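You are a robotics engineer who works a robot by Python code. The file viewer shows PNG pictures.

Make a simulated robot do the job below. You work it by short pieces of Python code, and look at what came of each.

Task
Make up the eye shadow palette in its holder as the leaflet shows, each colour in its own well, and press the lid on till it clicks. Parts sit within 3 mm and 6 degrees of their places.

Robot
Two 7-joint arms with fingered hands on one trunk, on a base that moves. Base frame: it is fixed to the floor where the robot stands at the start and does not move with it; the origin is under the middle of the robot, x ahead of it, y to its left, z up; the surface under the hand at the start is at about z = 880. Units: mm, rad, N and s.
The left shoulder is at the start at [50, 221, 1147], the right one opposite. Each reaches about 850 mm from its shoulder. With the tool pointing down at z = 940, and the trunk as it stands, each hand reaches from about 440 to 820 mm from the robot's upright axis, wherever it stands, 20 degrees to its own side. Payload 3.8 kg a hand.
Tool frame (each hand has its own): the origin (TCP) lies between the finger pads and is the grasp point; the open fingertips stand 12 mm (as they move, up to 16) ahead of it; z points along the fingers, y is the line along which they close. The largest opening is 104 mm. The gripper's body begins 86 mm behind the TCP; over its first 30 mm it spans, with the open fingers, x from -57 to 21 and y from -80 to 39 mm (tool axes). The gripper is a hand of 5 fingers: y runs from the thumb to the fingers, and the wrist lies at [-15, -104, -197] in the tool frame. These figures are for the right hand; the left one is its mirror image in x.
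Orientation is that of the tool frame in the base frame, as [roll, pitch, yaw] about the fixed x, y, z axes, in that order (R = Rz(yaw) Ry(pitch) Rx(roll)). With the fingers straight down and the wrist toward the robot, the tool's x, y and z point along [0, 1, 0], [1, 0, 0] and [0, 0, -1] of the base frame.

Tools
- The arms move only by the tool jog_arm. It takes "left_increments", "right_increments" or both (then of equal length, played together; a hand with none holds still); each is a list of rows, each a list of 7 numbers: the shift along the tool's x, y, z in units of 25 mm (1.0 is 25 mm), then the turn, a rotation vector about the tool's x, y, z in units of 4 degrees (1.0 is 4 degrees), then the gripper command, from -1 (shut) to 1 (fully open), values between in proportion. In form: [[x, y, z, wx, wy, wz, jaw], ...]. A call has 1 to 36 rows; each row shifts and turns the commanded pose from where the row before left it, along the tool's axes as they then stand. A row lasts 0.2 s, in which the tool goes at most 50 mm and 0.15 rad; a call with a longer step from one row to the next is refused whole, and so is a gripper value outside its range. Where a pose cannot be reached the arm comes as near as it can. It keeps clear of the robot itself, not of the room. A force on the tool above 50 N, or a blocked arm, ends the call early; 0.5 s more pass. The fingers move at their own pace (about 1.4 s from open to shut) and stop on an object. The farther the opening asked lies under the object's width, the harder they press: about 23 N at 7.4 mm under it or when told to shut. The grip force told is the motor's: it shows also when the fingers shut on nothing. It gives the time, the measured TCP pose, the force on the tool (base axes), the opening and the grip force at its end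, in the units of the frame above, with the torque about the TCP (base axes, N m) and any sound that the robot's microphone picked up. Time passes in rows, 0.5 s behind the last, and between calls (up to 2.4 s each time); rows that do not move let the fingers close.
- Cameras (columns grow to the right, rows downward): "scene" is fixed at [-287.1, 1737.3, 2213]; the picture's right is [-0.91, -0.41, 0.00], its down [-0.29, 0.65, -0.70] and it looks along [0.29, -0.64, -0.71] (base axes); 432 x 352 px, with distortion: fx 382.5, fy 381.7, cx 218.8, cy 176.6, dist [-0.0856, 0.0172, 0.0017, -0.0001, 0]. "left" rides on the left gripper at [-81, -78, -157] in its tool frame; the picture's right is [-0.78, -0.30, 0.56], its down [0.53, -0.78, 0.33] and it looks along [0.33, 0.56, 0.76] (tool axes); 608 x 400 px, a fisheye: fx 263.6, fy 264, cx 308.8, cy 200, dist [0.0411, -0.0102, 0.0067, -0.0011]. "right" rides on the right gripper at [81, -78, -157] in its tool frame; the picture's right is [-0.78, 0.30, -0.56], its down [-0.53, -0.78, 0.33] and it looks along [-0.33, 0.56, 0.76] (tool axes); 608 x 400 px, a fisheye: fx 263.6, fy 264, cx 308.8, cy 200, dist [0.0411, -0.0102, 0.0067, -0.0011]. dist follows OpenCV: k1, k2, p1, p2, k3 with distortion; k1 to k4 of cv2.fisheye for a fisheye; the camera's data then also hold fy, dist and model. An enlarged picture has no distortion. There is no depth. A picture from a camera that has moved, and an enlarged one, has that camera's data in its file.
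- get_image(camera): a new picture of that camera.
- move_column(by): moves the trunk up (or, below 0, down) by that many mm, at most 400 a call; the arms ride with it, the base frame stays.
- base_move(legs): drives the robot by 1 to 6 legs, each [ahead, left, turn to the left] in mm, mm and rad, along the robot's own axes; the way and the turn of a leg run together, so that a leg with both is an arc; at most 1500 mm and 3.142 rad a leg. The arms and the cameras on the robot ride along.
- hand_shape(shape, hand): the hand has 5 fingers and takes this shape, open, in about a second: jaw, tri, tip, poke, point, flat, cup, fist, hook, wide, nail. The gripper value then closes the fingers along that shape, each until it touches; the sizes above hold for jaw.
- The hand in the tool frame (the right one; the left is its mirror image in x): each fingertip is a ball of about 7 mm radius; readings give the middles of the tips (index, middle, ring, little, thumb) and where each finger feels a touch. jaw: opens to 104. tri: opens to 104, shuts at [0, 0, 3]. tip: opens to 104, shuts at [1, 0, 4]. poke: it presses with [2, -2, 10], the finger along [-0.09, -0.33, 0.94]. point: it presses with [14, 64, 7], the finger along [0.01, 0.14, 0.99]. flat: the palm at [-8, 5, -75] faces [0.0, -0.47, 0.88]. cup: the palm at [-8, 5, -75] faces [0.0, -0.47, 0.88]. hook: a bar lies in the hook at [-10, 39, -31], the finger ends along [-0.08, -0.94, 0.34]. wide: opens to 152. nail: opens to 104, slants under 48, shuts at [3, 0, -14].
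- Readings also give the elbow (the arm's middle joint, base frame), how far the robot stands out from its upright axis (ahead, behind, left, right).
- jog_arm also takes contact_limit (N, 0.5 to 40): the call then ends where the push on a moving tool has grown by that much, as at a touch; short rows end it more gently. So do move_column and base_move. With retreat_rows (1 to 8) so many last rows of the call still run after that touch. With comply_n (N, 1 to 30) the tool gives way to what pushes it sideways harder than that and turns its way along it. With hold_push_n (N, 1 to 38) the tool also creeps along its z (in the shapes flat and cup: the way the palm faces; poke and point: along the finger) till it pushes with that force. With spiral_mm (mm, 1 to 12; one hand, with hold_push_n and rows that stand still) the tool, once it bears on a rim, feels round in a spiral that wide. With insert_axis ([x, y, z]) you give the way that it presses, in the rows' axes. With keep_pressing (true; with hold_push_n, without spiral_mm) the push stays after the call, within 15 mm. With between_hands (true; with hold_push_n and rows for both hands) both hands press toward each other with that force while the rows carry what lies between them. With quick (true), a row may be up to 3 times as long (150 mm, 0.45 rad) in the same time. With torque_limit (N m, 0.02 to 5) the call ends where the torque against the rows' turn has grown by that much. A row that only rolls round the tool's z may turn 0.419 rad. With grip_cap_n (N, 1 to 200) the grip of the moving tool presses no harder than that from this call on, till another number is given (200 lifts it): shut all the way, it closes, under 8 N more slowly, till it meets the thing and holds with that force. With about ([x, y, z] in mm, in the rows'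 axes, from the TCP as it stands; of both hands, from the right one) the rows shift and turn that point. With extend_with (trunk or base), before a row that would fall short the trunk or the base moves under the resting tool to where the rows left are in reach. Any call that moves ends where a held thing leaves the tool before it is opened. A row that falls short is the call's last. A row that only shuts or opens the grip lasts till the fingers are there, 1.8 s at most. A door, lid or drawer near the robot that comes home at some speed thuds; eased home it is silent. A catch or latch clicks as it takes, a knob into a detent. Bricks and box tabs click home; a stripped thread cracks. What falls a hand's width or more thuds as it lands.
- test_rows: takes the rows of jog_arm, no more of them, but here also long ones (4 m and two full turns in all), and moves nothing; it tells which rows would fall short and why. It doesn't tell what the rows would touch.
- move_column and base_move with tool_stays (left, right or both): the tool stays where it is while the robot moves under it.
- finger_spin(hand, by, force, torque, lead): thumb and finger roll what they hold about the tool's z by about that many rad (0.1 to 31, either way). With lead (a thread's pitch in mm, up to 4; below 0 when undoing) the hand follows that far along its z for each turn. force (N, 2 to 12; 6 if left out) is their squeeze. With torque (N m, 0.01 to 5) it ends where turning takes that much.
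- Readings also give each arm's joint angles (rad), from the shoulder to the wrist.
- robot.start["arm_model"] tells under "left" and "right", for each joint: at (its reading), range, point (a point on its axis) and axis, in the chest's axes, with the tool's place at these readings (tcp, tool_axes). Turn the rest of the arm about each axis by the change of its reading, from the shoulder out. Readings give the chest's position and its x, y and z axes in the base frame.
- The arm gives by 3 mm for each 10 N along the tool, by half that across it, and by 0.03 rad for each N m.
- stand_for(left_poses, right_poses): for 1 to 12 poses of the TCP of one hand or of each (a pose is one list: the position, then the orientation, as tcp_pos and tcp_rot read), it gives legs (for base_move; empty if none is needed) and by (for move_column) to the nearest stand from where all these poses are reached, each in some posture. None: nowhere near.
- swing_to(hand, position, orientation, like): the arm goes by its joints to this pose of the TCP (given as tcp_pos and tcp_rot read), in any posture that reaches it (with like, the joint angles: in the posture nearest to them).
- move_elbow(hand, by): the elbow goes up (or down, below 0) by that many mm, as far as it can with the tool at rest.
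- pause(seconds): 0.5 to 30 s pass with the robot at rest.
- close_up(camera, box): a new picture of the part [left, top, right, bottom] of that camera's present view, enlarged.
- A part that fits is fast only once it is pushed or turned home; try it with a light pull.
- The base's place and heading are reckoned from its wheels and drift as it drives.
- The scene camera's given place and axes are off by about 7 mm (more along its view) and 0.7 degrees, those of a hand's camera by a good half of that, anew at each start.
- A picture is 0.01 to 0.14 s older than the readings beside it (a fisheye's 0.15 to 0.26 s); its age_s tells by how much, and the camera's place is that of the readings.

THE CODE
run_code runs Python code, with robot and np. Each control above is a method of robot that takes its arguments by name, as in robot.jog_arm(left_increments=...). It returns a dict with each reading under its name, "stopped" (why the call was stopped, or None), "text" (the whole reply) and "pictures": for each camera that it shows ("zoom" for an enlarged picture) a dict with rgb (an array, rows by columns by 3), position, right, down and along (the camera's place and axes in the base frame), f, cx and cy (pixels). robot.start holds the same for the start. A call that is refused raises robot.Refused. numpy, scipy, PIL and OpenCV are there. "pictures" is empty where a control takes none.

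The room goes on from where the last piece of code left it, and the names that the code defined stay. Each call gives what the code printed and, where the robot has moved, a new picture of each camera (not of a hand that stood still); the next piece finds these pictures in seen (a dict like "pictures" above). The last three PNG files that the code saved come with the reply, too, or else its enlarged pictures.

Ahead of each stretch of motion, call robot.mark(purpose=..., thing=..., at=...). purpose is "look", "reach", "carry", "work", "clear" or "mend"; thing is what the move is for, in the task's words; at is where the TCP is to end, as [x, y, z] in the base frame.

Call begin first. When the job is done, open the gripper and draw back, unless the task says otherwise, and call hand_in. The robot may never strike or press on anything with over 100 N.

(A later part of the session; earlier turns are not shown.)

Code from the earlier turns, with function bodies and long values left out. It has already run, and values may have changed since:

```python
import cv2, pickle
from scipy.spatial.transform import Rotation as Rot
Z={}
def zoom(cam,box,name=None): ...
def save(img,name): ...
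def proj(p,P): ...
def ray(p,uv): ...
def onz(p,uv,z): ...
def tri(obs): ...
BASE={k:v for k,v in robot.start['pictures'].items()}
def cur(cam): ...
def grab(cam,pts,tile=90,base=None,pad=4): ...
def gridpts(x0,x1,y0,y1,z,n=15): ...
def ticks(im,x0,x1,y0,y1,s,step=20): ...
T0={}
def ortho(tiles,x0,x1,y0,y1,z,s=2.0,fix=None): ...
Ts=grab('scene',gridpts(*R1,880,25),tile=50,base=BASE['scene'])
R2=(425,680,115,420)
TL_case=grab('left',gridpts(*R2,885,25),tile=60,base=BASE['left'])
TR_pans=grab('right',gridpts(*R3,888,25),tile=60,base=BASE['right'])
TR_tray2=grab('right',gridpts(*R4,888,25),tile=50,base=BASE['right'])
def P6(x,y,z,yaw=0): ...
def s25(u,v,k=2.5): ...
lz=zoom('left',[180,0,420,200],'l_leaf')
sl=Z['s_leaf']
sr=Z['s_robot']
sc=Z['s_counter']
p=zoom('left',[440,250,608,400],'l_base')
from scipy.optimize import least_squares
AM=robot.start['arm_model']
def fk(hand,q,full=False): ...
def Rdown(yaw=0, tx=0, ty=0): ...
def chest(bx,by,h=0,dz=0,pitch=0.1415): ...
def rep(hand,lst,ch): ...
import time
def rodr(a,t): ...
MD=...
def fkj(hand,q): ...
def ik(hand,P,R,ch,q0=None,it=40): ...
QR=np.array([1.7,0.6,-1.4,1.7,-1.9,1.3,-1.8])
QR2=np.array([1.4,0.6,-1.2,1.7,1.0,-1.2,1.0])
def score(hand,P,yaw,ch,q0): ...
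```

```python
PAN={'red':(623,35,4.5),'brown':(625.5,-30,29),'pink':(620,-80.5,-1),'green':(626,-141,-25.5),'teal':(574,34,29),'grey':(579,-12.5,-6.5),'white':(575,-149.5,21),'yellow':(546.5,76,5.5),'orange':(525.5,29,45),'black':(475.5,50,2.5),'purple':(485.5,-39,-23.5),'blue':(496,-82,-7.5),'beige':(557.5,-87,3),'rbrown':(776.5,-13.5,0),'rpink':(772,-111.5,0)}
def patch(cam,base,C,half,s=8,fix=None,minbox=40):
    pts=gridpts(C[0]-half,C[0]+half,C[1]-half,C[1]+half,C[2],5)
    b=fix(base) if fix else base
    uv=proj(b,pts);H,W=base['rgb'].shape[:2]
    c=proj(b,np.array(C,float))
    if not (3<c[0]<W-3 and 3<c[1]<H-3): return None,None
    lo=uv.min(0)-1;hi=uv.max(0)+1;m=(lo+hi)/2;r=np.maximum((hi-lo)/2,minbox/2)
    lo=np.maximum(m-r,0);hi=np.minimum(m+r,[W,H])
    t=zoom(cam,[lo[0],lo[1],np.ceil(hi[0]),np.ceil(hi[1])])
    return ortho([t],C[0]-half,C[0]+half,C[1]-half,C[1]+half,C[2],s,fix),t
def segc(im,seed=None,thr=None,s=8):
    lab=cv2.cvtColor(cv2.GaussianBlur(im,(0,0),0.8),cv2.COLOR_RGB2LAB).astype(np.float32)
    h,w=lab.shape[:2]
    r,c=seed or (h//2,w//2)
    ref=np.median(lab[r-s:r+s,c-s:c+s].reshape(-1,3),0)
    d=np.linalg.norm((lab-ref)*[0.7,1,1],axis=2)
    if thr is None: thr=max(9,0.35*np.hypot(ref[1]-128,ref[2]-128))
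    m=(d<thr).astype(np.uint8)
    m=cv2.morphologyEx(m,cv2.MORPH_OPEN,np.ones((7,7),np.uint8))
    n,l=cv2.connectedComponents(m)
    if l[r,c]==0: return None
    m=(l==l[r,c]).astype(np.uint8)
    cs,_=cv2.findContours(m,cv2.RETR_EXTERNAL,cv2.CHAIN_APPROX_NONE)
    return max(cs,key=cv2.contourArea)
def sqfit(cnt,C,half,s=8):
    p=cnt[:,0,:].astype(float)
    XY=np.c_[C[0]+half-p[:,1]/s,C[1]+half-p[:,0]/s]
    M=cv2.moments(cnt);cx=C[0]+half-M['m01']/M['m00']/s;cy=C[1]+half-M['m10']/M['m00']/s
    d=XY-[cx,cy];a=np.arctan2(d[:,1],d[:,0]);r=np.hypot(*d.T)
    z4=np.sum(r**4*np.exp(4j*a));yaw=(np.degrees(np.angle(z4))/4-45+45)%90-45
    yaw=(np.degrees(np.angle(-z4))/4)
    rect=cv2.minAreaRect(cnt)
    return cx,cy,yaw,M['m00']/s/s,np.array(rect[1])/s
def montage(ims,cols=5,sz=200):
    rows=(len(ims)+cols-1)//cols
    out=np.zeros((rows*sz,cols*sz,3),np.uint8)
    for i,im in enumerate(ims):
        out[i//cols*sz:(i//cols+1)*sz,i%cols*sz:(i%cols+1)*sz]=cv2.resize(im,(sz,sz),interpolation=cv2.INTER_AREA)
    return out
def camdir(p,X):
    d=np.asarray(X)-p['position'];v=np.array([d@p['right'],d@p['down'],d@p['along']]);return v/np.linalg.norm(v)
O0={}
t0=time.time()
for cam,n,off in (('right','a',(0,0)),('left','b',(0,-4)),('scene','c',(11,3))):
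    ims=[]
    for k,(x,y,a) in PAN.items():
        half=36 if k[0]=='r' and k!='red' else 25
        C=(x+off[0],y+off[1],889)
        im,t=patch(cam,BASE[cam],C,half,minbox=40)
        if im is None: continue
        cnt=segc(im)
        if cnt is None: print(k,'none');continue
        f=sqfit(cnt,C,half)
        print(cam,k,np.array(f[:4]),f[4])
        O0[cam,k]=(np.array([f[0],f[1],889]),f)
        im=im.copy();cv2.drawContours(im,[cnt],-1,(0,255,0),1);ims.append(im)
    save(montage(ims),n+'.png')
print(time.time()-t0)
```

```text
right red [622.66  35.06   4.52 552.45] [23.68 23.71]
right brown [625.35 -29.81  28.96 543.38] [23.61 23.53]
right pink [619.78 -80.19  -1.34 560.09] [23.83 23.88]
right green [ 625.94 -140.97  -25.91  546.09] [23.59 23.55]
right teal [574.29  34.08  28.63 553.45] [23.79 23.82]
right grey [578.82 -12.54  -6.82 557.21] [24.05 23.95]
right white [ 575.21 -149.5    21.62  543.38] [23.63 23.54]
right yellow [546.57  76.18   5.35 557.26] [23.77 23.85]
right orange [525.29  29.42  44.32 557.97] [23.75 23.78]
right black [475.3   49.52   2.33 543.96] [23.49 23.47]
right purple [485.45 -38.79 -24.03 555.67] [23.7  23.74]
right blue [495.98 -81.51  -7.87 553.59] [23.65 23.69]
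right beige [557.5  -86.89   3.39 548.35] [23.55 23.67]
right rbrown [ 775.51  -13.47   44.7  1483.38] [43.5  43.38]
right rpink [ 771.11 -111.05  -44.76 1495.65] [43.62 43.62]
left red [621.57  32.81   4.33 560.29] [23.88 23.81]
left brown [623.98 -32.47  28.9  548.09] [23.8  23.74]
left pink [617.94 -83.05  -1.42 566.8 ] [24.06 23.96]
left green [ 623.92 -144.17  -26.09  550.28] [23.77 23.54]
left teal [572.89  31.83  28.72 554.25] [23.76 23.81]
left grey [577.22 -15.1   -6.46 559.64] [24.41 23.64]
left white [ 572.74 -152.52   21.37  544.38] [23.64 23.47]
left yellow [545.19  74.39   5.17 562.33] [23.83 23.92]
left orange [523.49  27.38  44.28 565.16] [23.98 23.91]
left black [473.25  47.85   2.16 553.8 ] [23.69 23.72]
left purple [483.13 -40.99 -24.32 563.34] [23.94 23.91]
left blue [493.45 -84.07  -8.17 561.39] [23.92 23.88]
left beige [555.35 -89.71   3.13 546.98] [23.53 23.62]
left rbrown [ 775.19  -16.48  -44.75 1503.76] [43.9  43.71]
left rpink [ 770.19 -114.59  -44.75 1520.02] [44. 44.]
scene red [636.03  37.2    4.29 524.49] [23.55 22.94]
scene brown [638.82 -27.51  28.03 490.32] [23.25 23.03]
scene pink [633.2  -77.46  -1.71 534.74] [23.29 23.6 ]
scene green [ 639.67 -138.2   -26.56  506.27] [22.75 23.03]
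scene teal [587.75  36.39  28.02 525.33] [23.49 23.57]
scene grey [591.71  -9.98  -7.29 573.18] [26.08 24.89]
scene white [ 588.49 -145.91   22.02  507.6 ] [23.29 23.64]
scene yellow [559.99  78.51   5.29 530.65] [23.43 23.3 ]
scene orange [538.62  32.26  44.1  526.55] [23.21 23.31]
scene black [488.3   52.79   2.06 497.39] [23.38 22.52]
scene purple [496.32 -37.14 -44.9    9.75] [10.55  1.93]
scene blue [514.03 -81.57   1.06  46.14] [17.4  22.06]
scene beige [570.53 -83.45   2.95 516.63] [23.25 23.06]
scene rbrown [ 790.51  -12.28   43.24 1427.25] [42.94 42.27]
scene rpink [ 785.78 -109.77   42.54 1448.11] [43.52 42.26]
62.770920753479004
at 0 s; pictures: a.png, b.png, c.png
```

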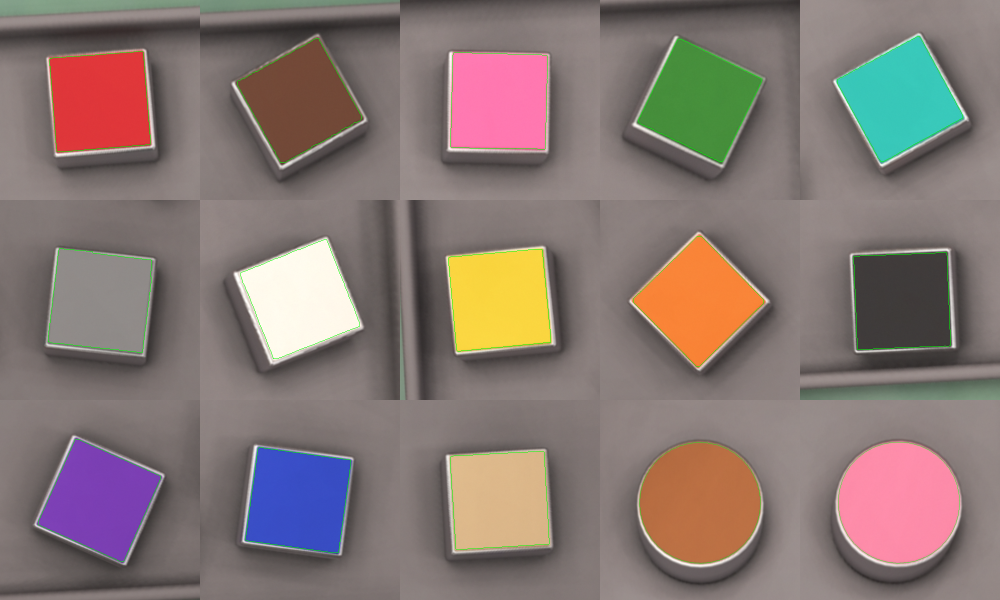

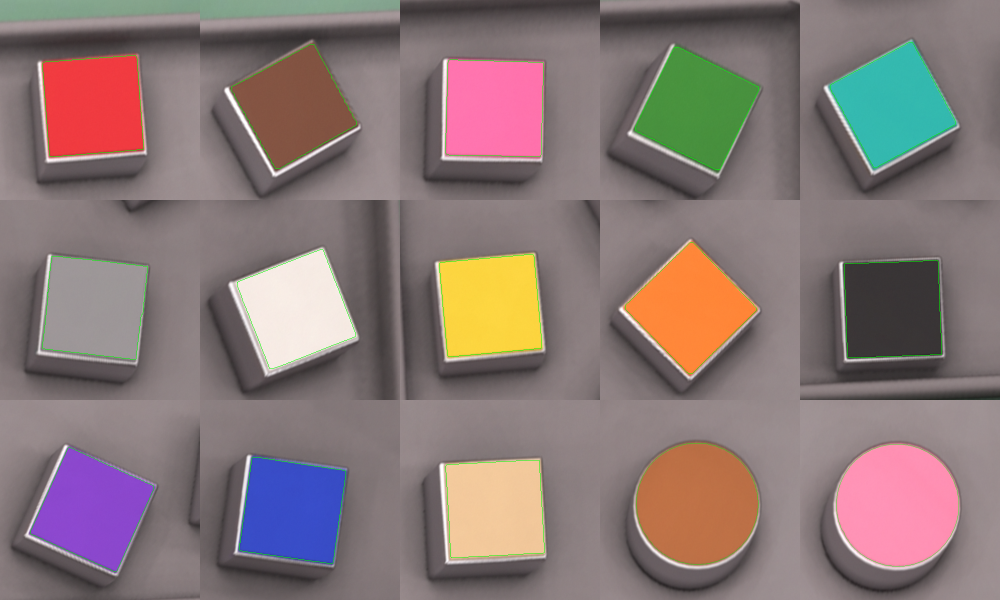

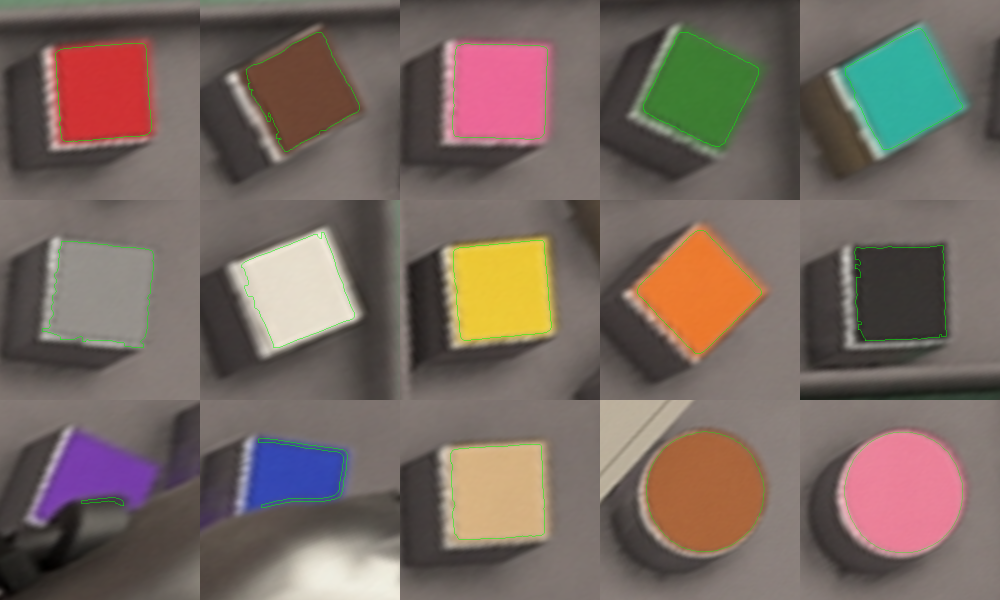

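```python
VIEWS=[]   # calibration records
def tcpR(r,h): return Rot.from_euler('xyz',r[h+'_tcp_rot']).as_matrix()
for cam in ('left','right'):
    VIEWS.append(dict(cam=cam,stand=0,pic={k:v for k,v in BASE[cam].items() if k!='rgb'},tcp=np.array(robot.start[cam+'_tcp_pos']),R=tcpR(robot.start,cam),obs={k:camdir(BASE[cam],v[0]) for (c,k),v in O0.items() if c==cam}))
SCN={k:camdir(BASE['scene'],v[0]) for (c,k),v in O0.items() if c=='scene' and k not in('purple','blue','grey')}
robot.mark(purpose='reach',thing='palette insert',at=[505,600,900])
r=robot.base_move(legs=[[35,260,0]])
print(r['text'])
r=robot.hand_shape(shape='tip',hand='left')
print(r['text'])
LAST=r
```

```text
time: 2.6
left_tcp_pos: [444.1, 495.4, 1194.4]
left_tcp_rot: [-3.141, 0.001, 1.571]
left_ft_force: [-0.2, -0.8, -0.4]
left_moment: [0.04, 0.0, 0.0]
left_gripper_width: 103.7
left_grip_force: 0.1
left_shape: jaw
left_fingertips: [[-5.8, 58.0, 2.7], [10.9, 59.4, 3.8], [28.5, 60.8, 0.2], [43.0, 57.2, -18.9], [-0.3, -59.1, 2.0]]
left_joint angles: [1.62, 1.035, -0.597, 2.135, 1.419, -2.011, 0.888]
left_elbow: [250.2, 724.8, 1156.0]
right_tcp_pos: [592.2, 171.1, 1112.7]
right_tcp_rot: [-3.141, 0.001, 1.571]
right_ft_force: [0.6, -0.5, 0.7]
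right_moment: [0.02, -0.03, 0.01]
right_gripper_width: 103.6
right_grip_force: 0.0
right_shape: jaw
right_fingertips: [[5.2, 58.3, 2.8], [-11.3, 58.5, 3.6], [-28.4, 59.4, 0.5], [-42.3, 56.9, -18.4], [0.0, -59.3, 2.0]]
right_joint angles: [1.686, 0.578, -1.061, 1.73, -2.105, 1.738, -2.18]
right_elbow: [350.6, -96.6, 1155.8]
trunk travel left (down, up): [-225.0, 231.0]
robot x, y, heading: [37.5, 261.7, 0.003]
stands out: [632.0, 348.0, 542.0, 436.0]
chest position: [47.7, 260.9, 1151.6]
chest axes: [[0.99, -0.0005, -0.141], [0.0006, 1.0, 0.0006], [0.141, -0.0007, 0.99]]
time: 3.5
left_tcp_pos: [443.6, 497.2, 1193.7]
left_tcp_rot: [-3.141, 0.001, 1.571]
left_ft_force: [-0.1, 0.3, 0.5]
left_moment: [0.0, 0.01, 0.0]
left_gripper_width: 101.5
left_grip_force: 0.0
left_shape: tip
left_fingertips: [[0.4, 55.8, 3.4], [9.0, -3.6, -42.7], [25.0, -6.8, -49.6], [37.4, -9.6, -55.0], [-0.3, -59.1, 2.0]]
left_joint angles: [1.62, 1.037, -0.597, 2.135, 1.419, -2.011, 0.888]
left_elbow: [250.2, 724.8, 1156.0]
right_tcp_pos: [591.6, 170.4, 1114.2]
right_tcp_rot: [-3.141, 0.001, 1.571]
right_ft_force: [0.2, 0.7, -0.4]
right_moment: [0.01, 0.03, -0.03]
right_gripper_width: 103.6
right_grip_force: 0.1
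right_shape: jaw
right_fingertips: [[5.2, 58.3, 2.8], [-11.3, 58.5, 3.6], [-28.4, 59.4, 0.5], [-42.3, 56.9, -18.4], [0.0, -59.3, 2.0]]
right_joint angles: [1.686, 0.578, -1.061, 1.73, -2.105, 1.738, -2.18]
right_elbow: [350.6, -96.6, 1155.8]
trunk travel left (down, up): [-225.0, 231.0]
robot x, y, heading: [37.5, 261.6, 0.003]
stands out: [632.0, 348.0, 543.0, 435.0]
chest position: [46.9, 261.4, 1152.5]
chest axes: [[0.99, -0.0006, -0.141], [0.0006, 1.0, -0.0001], [0.141, 0.0, 0.99]]
at 3 s; pictures: scene, right, left
```

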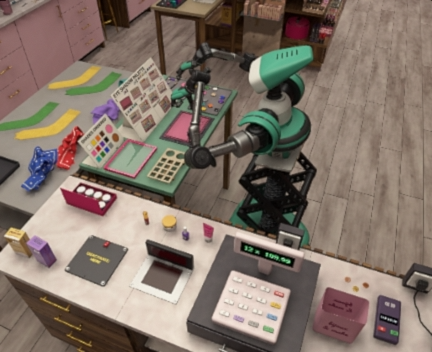

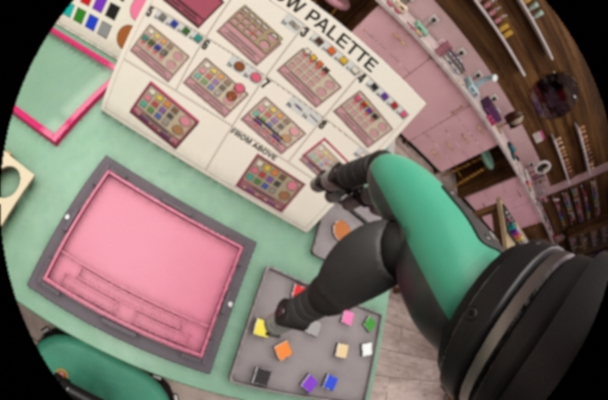

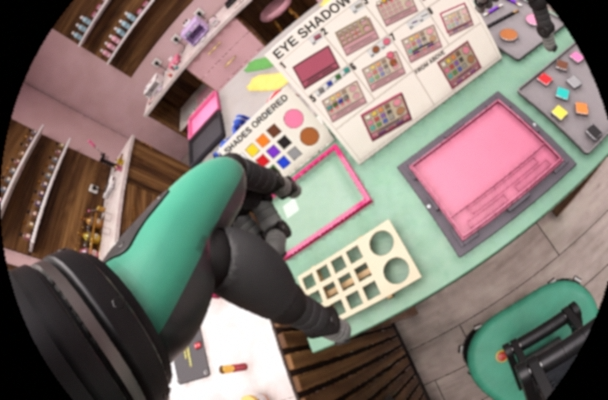

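```python
def show(p): print(p['position'],np.round(p['right'],4).tolist(),np.round(p['down'],4).tolist(),np.round(p['along'],4).tolist())
for cam in ('left','right'):
    show(BASE[cam]);show(seen[cam]);g=robot.get_image(camera=cam);show(g['pictures'][cam]);print(g.keys())
    m=np.array([-81 if cam=='left' else 81,-78,-157])
    print(np.array(LAST[cam+'_tcp_pos'])+tcpR(LAST,cam)@m, np.array(robot.start[cam+'_tcp_pos'])+tcpR(robot.start,cam)@m)
print(LAST['left_tcp_pos'],LAST['left_tcp_rot'],LAST['left_joint angles'],type(LAST['left_tcp_pos']))
S1={c:seen[c] for c in seen}
R1=(410,840,440,780)
TL1_ins=grab('left',gridpts(430,600,450,720,895,25),tile=70,base=S1['left'])
save(ticks(ortho(TL1_ins,420,620,440,720,897,4),420,620,440,720,4,20),'a.png')
TR1_case=grab('right',gridpts(*R2,885,25),tile=80,base=S1['right'])
save(ticks(ortho(TR1_case,*R2,885,4),*R2,4,20),'b.png')
TL1_case=grab('left',gridpts(*R2,885,25),tile=70,base=S1['left'])
save(ticks(ortho(TL1_case,*R2,885,4),*R2,4,20),'c.png')
```

```text
[ 331.   155.2 1352.1] [-0.2949, -0.7774, -0.5556] [-0.7773, 0.5334, -0.3336] [0.5556, 0.3335, -0.7616]
[ 367.   416.  1351.5] [-0.2968, -0.7761, -0.5564] [-0.7766, 0.5352, -0.3322] [0.5557, 0.3336, -0.7616]
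[ 367.   416.  1351.5] [-0.2968, -0.7761, -0.5564] [-0.7766, 0.5352, -0.3322] [0.5557, 0.3336, -0.7616]
dict_keys(['stopped', 'text', 'taken', 'pictures'])
[ 365.71  416.34 1350.83] [ 329.41  154.14 1350.73]
[ 478.2  -10.  1269.8] [0.2957, -0.7764, 0.5566] [-0.7776, -0.5341, -0.3318] [0.5549, -0.3346, -0.7616]
[ 515.   252.9 1270.1] [0.2975, -0.7761, 0.556] [-0.7779, -0.5347, -0.3301] [0.5535, -0.3344, -0.7628]
[ 515.   252.9 1270.1] [0.2975, -0.7761, 0.556] [-0.7779, -0.5347, -0.3301] [0.5535, -0.3344, -0.7628]
dict_keys(['stopped', 'text', 'taken', 'pictures'])
[ 513.68  251.54 1271.17] [ 478.08   -9.96 1270.47]
[443.6, 497.2, 1193.7] [-3.141, 0.001, 1.571] [1.62, 1.037, -0.597, 2.135, 1.419, -2.011, 0.888] <class 'list'>
at 3 s; pictures: a.png, b.png, c.png
```

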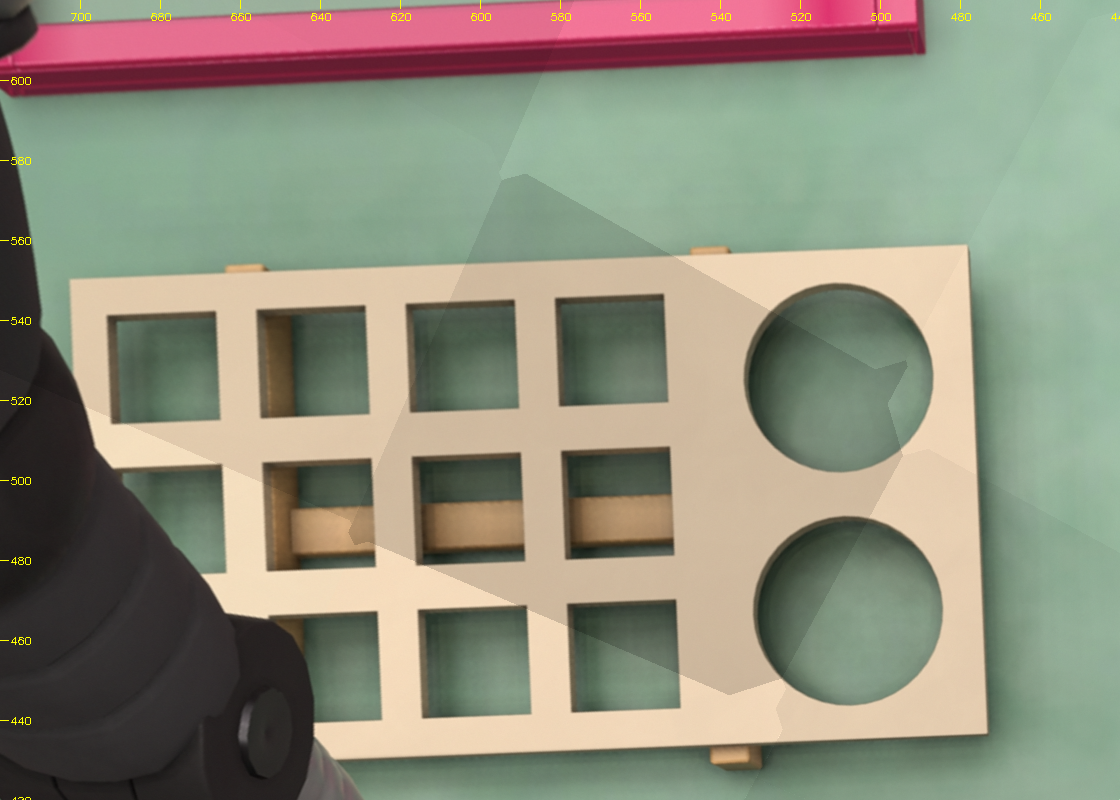

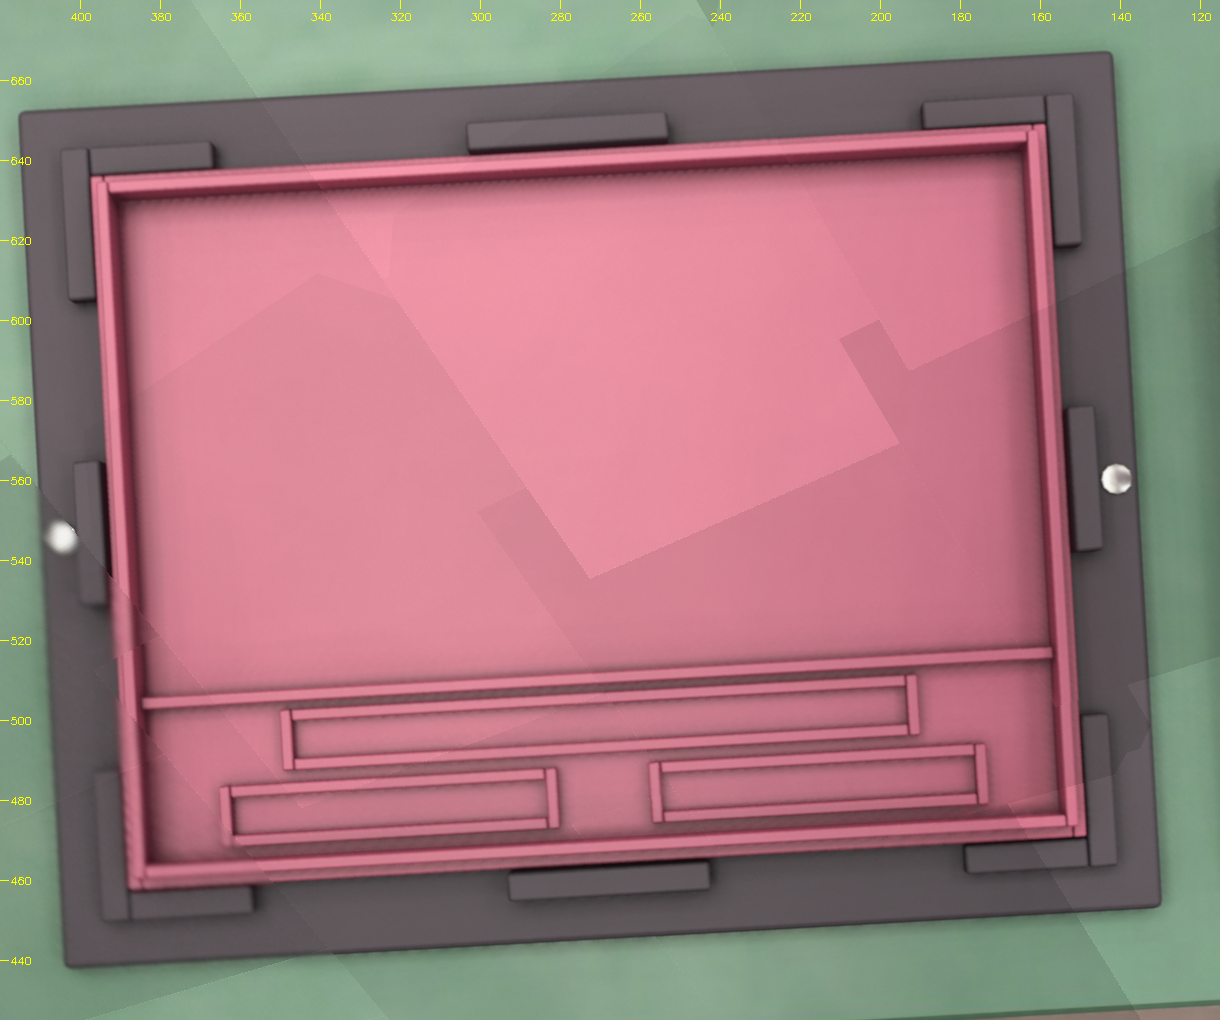

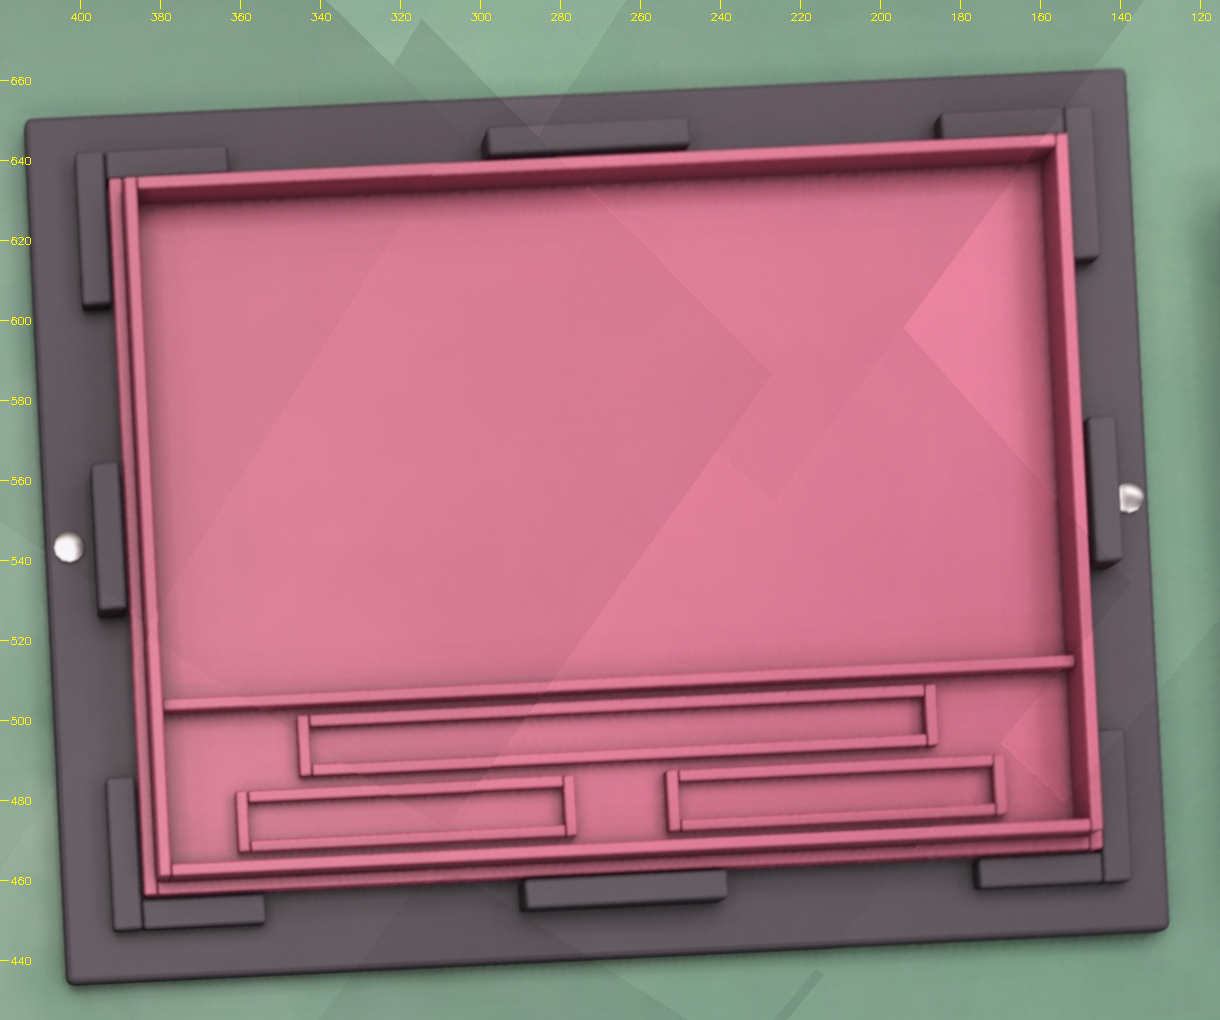

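```python
MOUNT={'left':np.array([-81.,-78,-157]),'right':np.array([81.,-78,-157])}
def camR(p): 
    M=np.array([p['right'],p['down'],p['along']]).T
    U,_,Vt=np.linalg.svd(M);return U@Vt
# nominal camera axes in tool frame, averaged
RM={c:Rot.from_matrix([tcpR(robot.start,c).T@camR(BASE[c]),tcpR(LAST,c).T@camR(S1[c])]).mean().as_matrix() for c in MOUNT}
print(np.round(RM['left'].T,4),np.round(RM['right'].T,4))
def mkview(cam,pic,r,stand,tiles=None):
    v=dict(cam=cam,stand=stand,pic=pic,tiles=list(tiles or [pic]),pts={},edges=[])
    if cam!='scene':
        R=tcpR(r,cam);t1=np.array(r[cam+'_tcp_pos']);t2=pic['position']-R@MOUNT[cam]
        v['R']=R;v['tcp']=(t1+t2)/2;v['q']=np.array(r[cam+'_joint angles'])
        v['tips']=np.array(r[cam+'_fingertips'])
    v['C']=pic['position'].copy();v['Rc']=camR(pic)
    return v
def fixer(v):
    def fx(t):
        t=dict(t);t['position']=v['C'];t['right'],t['down'],t['along']=v['Rc'].T;return t
    return fx
V={}
V['L0']=mkview('left',BASE['left'],robot.start,0,TL_case+T0['left'][1:])
V['R0']=mkview('right',BASE['right'],robot.start,0,TR_pans+TR_tray2[1:]+T0['right'][1:])
V['S']=mkview('scene',BASE['scene'],None,None,Ts+T0['scene'][1:]+[Z['s_ins'],Z['s_lid']])
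V['L1']=mkview('left',S1['left'],LAST,1,TL1_case+TL1_ins[1:])
V['R1']=mkview('right',S1['right'],LAST,1,TR1_case)
V['L0']['pts']=dict(VIEWS[0]['obs']);V['R0']['pts']=dict(VIEWS[1]['obs']);V['S']['pts']=dict(SCN)
def obs_pans(v,names,pos,z=892,show=None):
    ims=[];fx=fixer(v)
    for k in names:
        half=36 if k in('rbrown','rpink') else 25
        C=(pos[k][0],pos[k][1],z)
        im,t=patch(v['cam'],v['pic'],C,half,fix=fx,minbox=30)
        if im is None: continue
        cnt=segc(im)
        if cnt is None: continue
        f=sqfit(cnt,C,half)
        ok=(500<f[3]<590 and f[4].max()<25) if half==25 else (1400<f[3]<1560 and f[4].min()>42)
        print(k,np.array(f[:4]),f[4],ok)
        if ok: v['pts'][k]=camdir(fx(v['pic']),[f[0],f[1],z])
        im=im.copy();cv2.drawContours(im,[cnt],-1,(0,255,0),1);ims.append(im)
    if show: save(montage(ims),show)
obs_pans(V['R1'],['yellow','orange','black','purple','blue','beige','white','green','pink'],PAN,show='a.png')
obs_pans(V['L1'],['red','teal','yellow','orange','black','brown','pink','rbrown'],PAN,show='b.png')
man={'L0':dict(pFL=(39,111),pFR=(1145,58),pNR=(1188,920),pNL=(81,972),wFL=(109,165),wFR=(1057,120),wNR=(1092,818),wNL=(145,864),oNR=(1105,838),oNL=(143,884),sFL=(295,705),sFR=(936,674),sNR=(939,734),sNL=(298,765),dL=(156,693),dR=(1070,650)),
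'R1':dict(pFL=(19,113),pFR=(1112,52),pNR=(1161,906),pNL=(65,967),wFL=(97,181),wFR=(1038,130),wNR=(1077,826),oNR=(1086,835),sFL=(281,710),sFR=(916,675),sNR=(919,733),sNL=(284,769),dL=(144,704),dR=(1052,653)),
'L1':dict(pFL=(25,120),pFR=(1125,69),pNR=(1168,928),pNL=(67,982),wFL=(125,178),wFR=(1067,134),wNR=(1101,830),wNL=(160,876),oNL=(144,894),oNR=(1102,848),sFL=(298,716),sFR=(935,685),sNR=(937,744),sNL=(301,775),dL=(164,705),dR=(1074,661))}
for n,d in man.items():
    for k,(c,r_) in d.items(): V[n]['pts']['m_'+k]=camdir(V[n]['pic'],[680-r_/4,420-c/4,885])
for k in man['L0']:
    A=np.zeros((3,3));b=np.zeros(3)
    for n in man:
        if 'm_'+k in V[n]['pts']:
            d=V[n]['Rc']@V[n]['pts']['m_'+k];M=np.eye(3)-np.outer(d,d);A+=M;b+=M@V[n]['C']
    print(k,np.linalg.solve(A,b))
```

```text
[[-0.78 -0.3   0.56]
 [ 0.53 -0.78  0.33]
 [ 0.33  0.56  0.76]] [[-0.78  0.3  -0.56]
 [-0.53 -0.78  0.33]
 [-0.33  0.55  0.76]]
yellow [553.24  64.21 -21.27 329.27] [28.   25.41] False
orange [525.68  35.84  44.69 550.76] [23.69 23.51] True
black [476.05  55.65   2.58 542.19] [23.54 23.44] True
purple [486.29 -31.92 -23.8  549.11] [23.71 23.5 ] True
blue [496.82 -74.31  -7.63 547.88] [23.62 23.55] True
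beige [557.84 -79.3    3.52 528.55] [23.26 23.1 ] True
white [ 575.47 -141.08   21.77  524.7 ] [23.32 23.  ] True
green [ 625.83 -132.33  -25.46  536.05] [23.49 23.25] True
pink [619.52 -72.2   -0.79 539.38] [23.5  23.48] True
red [616.95  38.44   4.42 546.78] [23.59 23.6 ] True
teal [568.87  37.39  28.56 538.12] [23.62 23.18] True
yellow [541.38  79.4    5.17 549.19] [23.63 23.61] True
orange [520.38  32.78  43.93 521.7 ] [23.44 22.9 ] True
black [470.66  52.67   1.73 478.04] [22.26 22.28] False
brown [619.72 -26.29  27.94 479.98] [22.48 22.33] False
pink [613.52 -75.97  -1.62 542.26] [23.5  23.52] True
rbrown [ 768.99   -9.99   44.68 1453.06] [43. 43.] True
pFL [652.83 413.86 882.39]
pFR [670.1  135.37 876.21]
pNR [451.27 123.64 875.17]
pNL [436.94 403.66 880.21]
wFL [631.43 389.7  894.66]
wFR [645.39 157.7  889.68]
wNR [473.23 148.53 888.5 ]
wNL [460.78 380.37 892.02]
oNR [470.14 144.9  882.61]
oNL [457.54 383.89 885.86]
sFL [501.96 346.71 887.52]
sFR [510.55 187.65 884.51]
sNR [495.92 186.85 883.77]
sNL [487.24 346.01 887.31]
dL [503.78 379.98 890.32]
dR [515.99 153.97 886.07]
at 3 s; pictures: a.png, b.png
```

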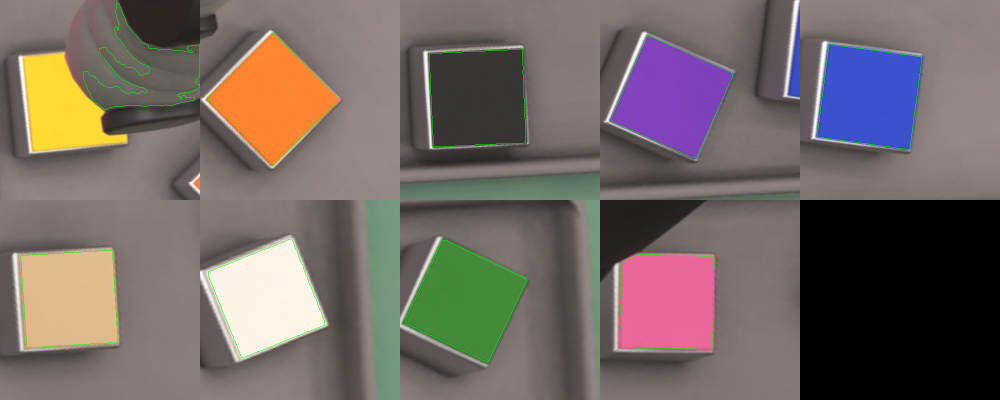

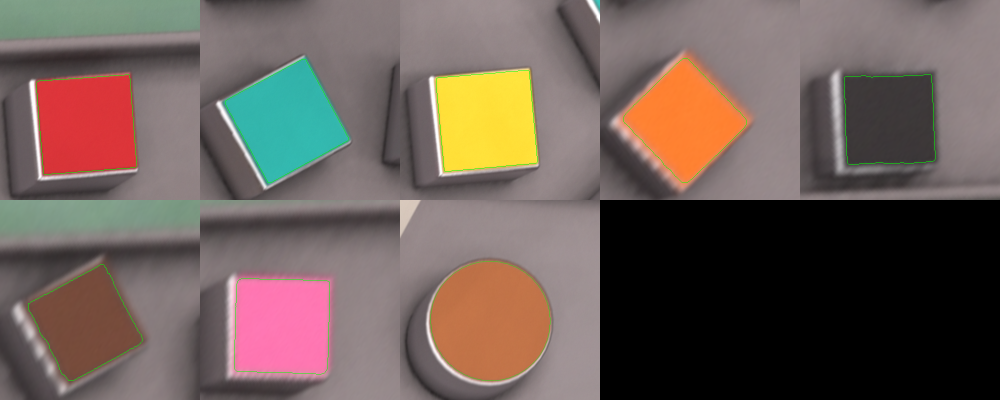

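```python
from scipy.ndimage import gaussian_filter1d
G={};PRI={}
def par(n,v,sig=None,mean=None):
    G[n]=float(v)
    if sig is not None: PRI[n]=(float(v if mean is None else mean),sig)
for c in ('left','right'):
    for i in range(3): par(f'{c}_t{i}',0,2.5);par(f'{c}_r{i}',0,0.005)
def addstand(s,x=0,y=0,a=0,sig=(4,4,0.004)):
    par(f'st{s}_x',x,sig[0]);par(f'st{s}_y',y,sig[1]);par(f'st{s}_a',a,sig[2])
addstand(0);addstand(1,sig=(1e-3,1e-3,1e-6))
STC={0:np.array([0,0,0.]),1:np.array([37,261,0.])}
def st2w(s,P,R=None,g=None):
    g=g or G;Rz=rodr([0,0,1],g[f'st{s}_a'])
    Pw=Rz@(np.asarray(P,float)-STC[s])+STC[s]+[g[f'st{s}_x'],g[f'st{s}_y'],0]
    return Pw if R is None else (Pw,Rz@R)
def w2st(s,P,R=None):
    Rz=rodr([0,0,1],G[f'st{s}_a'])
    Po=Rz.T@(np.asarray(P,float)-STC[s]-[G[f'st{s}_x'],G[f'st{s}_y'],0])+STC[s]
    return Po if R is None else (Po,Rz.T@R)
def handeye(c,g=None):
    g=g or G
    return MOUNT[c]+[g[f'{c}_t{i}'] for i in range(3)],Rot.from_rotvec([g[f'{c}_r{i}'] for i in range(3)]).as_matrix()@RM[c]
def priorpose(v,g=None):
    if v['cam']=='scene': return v['pic']['position'],camR(v['pic'])
    P,R=st2w(v['stand'],v['tcp'],v['R'],g);t,Rm=handeye(v['cam'],g)
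    return P+R@t,R@Rm
def toolpose(v):
    t,Rm=handeye(v['cam']);R=v['Rc']@Rm.T
    return v['C']-R@t,R
def L(**k): return k
def ev(l,g=None):
    g=g or G
    return sum(c*(g[n] if n!='one' else 1) for n,c in l.items())
PT={}  # point name -> (xlin,ylin,zlin)
def ba(views,free=None,verbose=True,fixviews=(),fs=0.25):
    """views: names; free: list of parameter names (None = all used)"""
    used=set()
    for n in views:
        v=V[n]
        for k in v['pts']:
            if k in PT:
                for l in PT[k]: used|=set(l)
        for e in v['edges']:
            for l in e[2:6]: used|=set(l)
            used|={e[0]+s for s in('_x','_y','_a')}
        if v['cam']!='scene':
            used|={f"{v['cam']}_{a}{i}" for a in 'tr' for i in range(3)}|{f"st{v['stand']}_{s}" for s in 'xya'}
    used.discard('one');used=sorted(used)
    fr=[n for n in used if free is None or (free(n) if callable(free) else n in free)]
    idx={n:i for i,n in enumerate(used+['one'])};g0=np.array([G[n] for n in used]+[1.]);fi=np.array([idx[n] for n in fr],int)
    def lm(ls):
        M=np.zeros((len(ls),len(idx)))
        for i,l in enumerate(ls):
            for n,c in l.items(): M[i,idx[n]]+=c
        return M
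    pre=[]
    for n in views:
        v=V[n];ks=[k for k in v['pts'] if k in PT];E=v['edges']
        pre.append(dict(v=v,C0=v['C'].copy(),R0=v['Rc'].copy(),ks=ks,pd=np.array([v['pts'][k] for k in ks]).reshape(-1,3),pm=[lm([PT[k][j] for k in ks]) for j in range(3)],
            pw=np.array([0.4 if k.startswith('m_') else 1. for k in ks])*v.get('w',1),
            ed=np.array([e[6] for e in E]).reshape(-1,3),et=np.array([e[1] for e in E]),em=[lm([e[j] for e in E]) for j in (2,3,4,5)],ef=np.array([[idx[e[0]+s] for s in('_x','_y','_a')] for e in E],int).reshape(-1,3),ew=np.array([e[7] for e in E])*v.get('w',1)))
    nf=len(fr)
    sc=np.array([0.003 if (n.endswith('_a') or n[-3:-1]=='_r' and n[-1].isdigit()) else 1. for n in fr]+[1,1,1,.003,.003,.003]*len(views))
    pidx=[(idx[n],)+PRI[n] for n in fr if n in PRI]
    pi=np.array([p[0] for p in pidx],int);pm_=np.array([p[1] for p in pidx]);ps_=np.array([p[2] for p in pidx])
    def rob(r): return np.sign(r)*np.sqrt(np.log1p((r/fs)**2))*fs
    def vres(p,g,gd,xv):
        v=p['v'];C=p['C0']+xv[:3];R=Rot.from_rotvec(xv[3:]).as_matrix()@p['R0']
        Cp,Rp=priorpose(v,gd);sg=(5,0.008) if v['cam']=='scene' else (0.5,0.0006)
        r0=np.r_[(C-Cp)/sg[0],Rot.from_matrix(R@Rp.T).as_rotvec()/sg[1]]
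        X=np.stack([m@g for m in p['pm']],1);d=p['pd']@R.T
        rp=(C[:2]+d[:,:2]*((X[:,2]-C[2])/d[:,2])[:,None]-X[:,:2])
        d=p['ed']@R.T;ou,ov,rr,z=[m@g for m in p['em']]
        W=C[:2]+d[:,:2]*((z-C[2])/d[:,2])[:,None]-g[p['ef'][:,:2]];a=g[p['ef'][:,2]]
        u=W[:,0]*np.cos(a)+W[:,1]*np.sin(a)-ou;w=-W[:,0]*np.sin(a)+W[:,1]*np.cos(a)-ov
        re=np.where(p['et']==0,u,np.where(p['et']==1,w,np.hypot(u,w)-rr))
        return r0,rp,re,C,R
    def vr(p,g,gd,xv):
        r0,rp,re,_,_=vres(p,g,gd,xv)
        return np.r_[r0,(rob(rp*p['pw'][:,None])/0.12).ravel(),rob(re*p['ew'])/0.2]
    def unpack(x):
        g=g0.copy();g[fi]+=x[:nf];gd=dict(G);gd.update(zip(used,g));return g,gd
    x=np.zeros(len(sc));lam=1e-4
    deps=[]
    for p in pre:
        v=p['v'];m=np.zeros(len(idx),bool)
        for M in p['pm']+p['em']: m|=(M!=0).any(0)
        m[p['ef'].ravel()]=True
        for n in used:
            if n.startswith(v['cam']+'_') or n.startswith(f"st{v['stand']}_"): m[idx[n]]=True
        deps.append([j for j in range(nf) if m[fi[j]]])
    def cost(x):
        g,gd=unpack(x)
        return sum(np.sum(vr(p,g,gd,x[nf+6*i:nf+6*i+6])**2) for i,p in enumerate(pre))+np.sum(((g[pi]-pm_)/ps_)**2)
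    c0=cost(x)
    for it in range(40):
        g,gd=unpack(x);H=np.zeros((len(x),len(x)));b=np.zeros(len(x))
        for i,p in enumerate(pre):
            xv=x[nf+6*i:nf+6*i+6]
            def raw(g,gd,xv):
                r0,rp,re,_,_=vres(p,g,gd,xv);return np.r_[r0,(rp*p['pw'][:,None]).ravel(),re*p['ew']]
            r=raw(g,gd,xv);cols=deps[i]+list(range(nf+6*i,nf+6*i+6));J=np.zeros((len(r),len(cols)))
            for c_,j in enumerate(cols):
                h=1e-3*sc[j]
                if j<nf:
                    g2=g.copy();g2[fi[j]]+=h;nm=fr[j];old=gd[nm];gd[nm]=old+h;J[:,c_]=(raw(g2,gd,xv)-r)/1e-3;gd[nm]=old
                else:
                    x2=xv.copy();x2[j-nf-6*i]+=h;J[:,c_]=(raw(g,gd,x2)-r)/1e-3
            w=np.r_[np.ones(6),np.full(2*len(p['ks']),1/0.12**2),np.full(len(p['et']),1/0.2**2)]
            w[6:]/=1+(r[6:]/fs)**2
            H[np.ix_(cols,cols)]+=J.T@(J*w[:,None]);b[cols]+=J.T@(w*r)
        for k,m_,s_ in pidx:
            j=list(fi).index(k);H[j,j]+=(sc[j]/s_)**2;b[j]+=sc[j]*(g[k]-m_)/s_**2
        H+=np.eye(len(x))*1e-4
        dx=-np.linalg.solve(H,b);x=x+dx*sc
        if np.abs(dx).max()<5e-3: break
    sd=np.sqrt(np.diag(np.linalg.inv(H)))*sc
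    g,gd=unpack(x);G.update(gd)
    for i,(n,p) in enumerate(zip(views,pre)):
        r0,rp,re,C,R=vres(p,g,gd,x[nf+6*i:nf+6*i+6]);p['v']['C']=C;p['v']['Rc']=R;p['v']['re']=re
        if verbose: print(n,'prior',r0,'pts',len(rp),np.round(np.sqrt(np.mean(rp**2)),2) if len(rp) else '','edges',len(re),np.round(np.median(np.abs(re)),3) if len(re) else '', 'sdC',sd[nf+6*i:nf+6*i+3])
    SD.update(zip(fr,sd[:nf]))
    return it
SD={}
def pr(*pre):
    print('  '.join((f'{n}={G[n]:.2f}({SD.get(n,0):.2f})' if not(n.endswith('_a') or n[-3:-1]=='_r' and n[-1].isdigit()) else f'{n}={np.degrees(G[n]):.2f}d({np.degrees(SD.get(n,0)):.2f})') for n in G if n.startswith(pre)))
par('zpan',890);par('zrnd',890)
for k,(x,y,a) in PAN.items():
    par(f'p{k}_x',x);par(f'p{k}_y',y);PT[k]=({f'p{k}_x':1},{f'p{k}_y':1},{'zrnd' if k in('rbrown','rpink') else 'zpan':1})
ini=dict(pFL=(652.8,413.9),pFR=(670,135),pNR=(451,123.6),pNL=(437,403.7),wFL=(631.4,389.7),wFR=(645.4,157.7),wNR=(473,148.5),wNL=(460.8,380.4),oNR=(470,145),oNL=(457.5,384),sFL=(502,346.7),sFR=(510.5,187.7),sNR=(496,187),sNL=(487,346),dL=(503.8,380),dR=(516,154))
for k,z in dict(p=879,w=891,o=884,s=886,d=888).items(): par('z'+k,z)
for k,(x,y) in ini.items():
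    par(f'm{k}_x',x);par(f'm{k}_y',y);PT['m_'+k]=({f'm{k}_x':1},{f'm{k}_y':1},{'z'+k[0]:1})
V['S']['w']=0.4
print(ba(['L0','R0','L1','R1','S'],fs=3));print(ba(['L0','R0','L1','R1','S']))
pr('left','right','st','z');pr('m');pr('p')
```

```text
L0 prior [ 0.11 -0.12 -0.2  -0.1  -0.03  0.1 ] pts 31 0.09 edges 0  sdC [1.87 1.98 1.73]
R0 prior [-0.09  0.23  0.12  0.23  0.02 -0.09] pts 15 0.04 edges 0  sdC [2.08 2.31 1.78]
L1 prior [ 0.06  0.18  0.1   0.02 -0.   -0.01] pts 22 0.08 edges 0  sdC [1.72 1.72 1.75]
R1 prior [-0.07 -0.32 -0.01 -0.24 -0.09  0.06] pts 22 0.07 edges 0  sdC [1.85 1.87 1.75]
S prior [-0.08  0.23 -0.02 -0.46  1.   -0.07] pts 12 0.12 edges 0  sdC [4.01 4.28 3.54]
2
L0 prior [ 0.09 -0.1  -0.17 -0.11 -0.05  0.08] pts 31 0.1 edges 0  sdC [1.87 1.98 1.73]
R0 prior [-0.07  0.22  0.13  0.23  0.02 -0.08] pts 15 0.04 edges 0  sdC [2.08 2.32 1.78]
L1 prior [0.08 0.16 0.07 0.03 0.01 0.01] pts 22 0.08 edges 0  sdC [1.72 1.73 1.75]
R1 prior [-0.09 -0.3  -0.03 -0.24 -0.09  0.05] pts 22 0.07 edges 0  sdC [1.85 1.87 1.75]
S prior [-0.09  0.24 -0.01 -0.46  1.   -0.07] pts 12 0.12 edges 0  sdC [4.01 4.29 3.56]
3
left_t0=0.76(1.71)  left_r0=-0.09d(0.07)  left_t1=2.14(1.71)  left_r1=-0.19d(0.05)  left_t2=1.29(1.73)  left_r2=-0.21d(0.14)  right_t0=-1.05(1.85)  right_r0=-0.18d(0.07)  right_t1=-2.03(1.83)  right_r1=-0.03d(0.06)  right_t2=-1.29(1.75)  right_r2=0.07d(0.14)  st0_x=0.47(0.85)  st0_y=3.66(1.09)  st0_a=0.11d(0.04)  st1_x=-0.00(0.00)  st1_y=-0.00(0.00)  st1_a=-0.00d(0.00)  zpan=892.28(2.29)  zrnd=892.15(2.31)  zp=884.07(2.34)  zw=896.70(2.31)  zo=890.74(2.34)  zs=891.47(2.32)  zd=893.95(2.33)
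mpFL_x=652.23(2.03)  mpFL_y=414.23(1.90)  mpFR_x=667.17(2.16)  mpFR_y=138.61(2.17)  mpNR_x=451.93(1.96)  mpNR_y=126.95(2.07)  mpNL_x=437.13(1.81)  mpNL_y=402.67(1.78)  mwFL_x=630.74(2.00)  mwFL_y=390.03(1.88)  mwFR_x=643.03(2.11)  mwFR_y=160.38(2.11)  mwNR_x=473.40(1.95)  mwNR_y=151.30(2.03)  mwNL_x=461.01(1.82)  mwNL_y=380.63(1.79)  moNR_x=470.41(1.95)  moNR_y=147.67(2.04)  moNL_x=457.77(1.83)  moNL_y=384.04(1.79)  msFL_x=501.68(1.85)  msFL_y=346.52(1.82)  msFR_x=510.16(1.94)  msFR_y=189.53(1.98)  msNR_x=495.63(1.93)  msNR_y=188.85(1.98)  msNL_x=487.08(1.84)  msNL_y=345.74(1.81)  mdL_x=503.41(1.85)  mdL_y=379.53(1.81)  mdR_x=515.42(1.97)  mdR_y=156.62(2.04)
pred_x=621.26(2.18)  pred_y=38.60(2.30)  pbrown_x=624.07(2.26)  pbrown_y=-26.10(2.43)  ppink_x=618.51(2.31)  ppink_y=-76.30(2.54)  pgreen_x=624.77(2.40)  pgreen_y=-136.90(2.69)  pteal_x=573.08(2.13)  pteal_y=37.46(2.27)  pgrey_x=577.65(2.19)  pgrey_y=-9.00(2.37)  pwhite_x=574.11(2.36)  pwhite_y=-145.39(2.68)  pyellow_x=545.38(2.06)  pyellow_y=79.44(2.18)  porange_x=524.30(2.09)  porange_y=32.76(2.25)  pblack_x=474.42(2.04)  pblack_y=52.83(2.20)  ppurple_x=484.63(2.15)  ppurple_y=-35.14(2.38)  pblue_x=495.12(2.21)  pblue_y=-77.76(2.49)  pbeige_x=556.44(2.26)  pbeige_y=-83.09(2.52)  prbrown_x=774.05(2.44)  prbrown_y=-9.66(2.52)  prpink_x=769.77(2.55)  prpink_y=-107.06(2.73)
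at 3 s; pictures: none, as the robot has not moved
```

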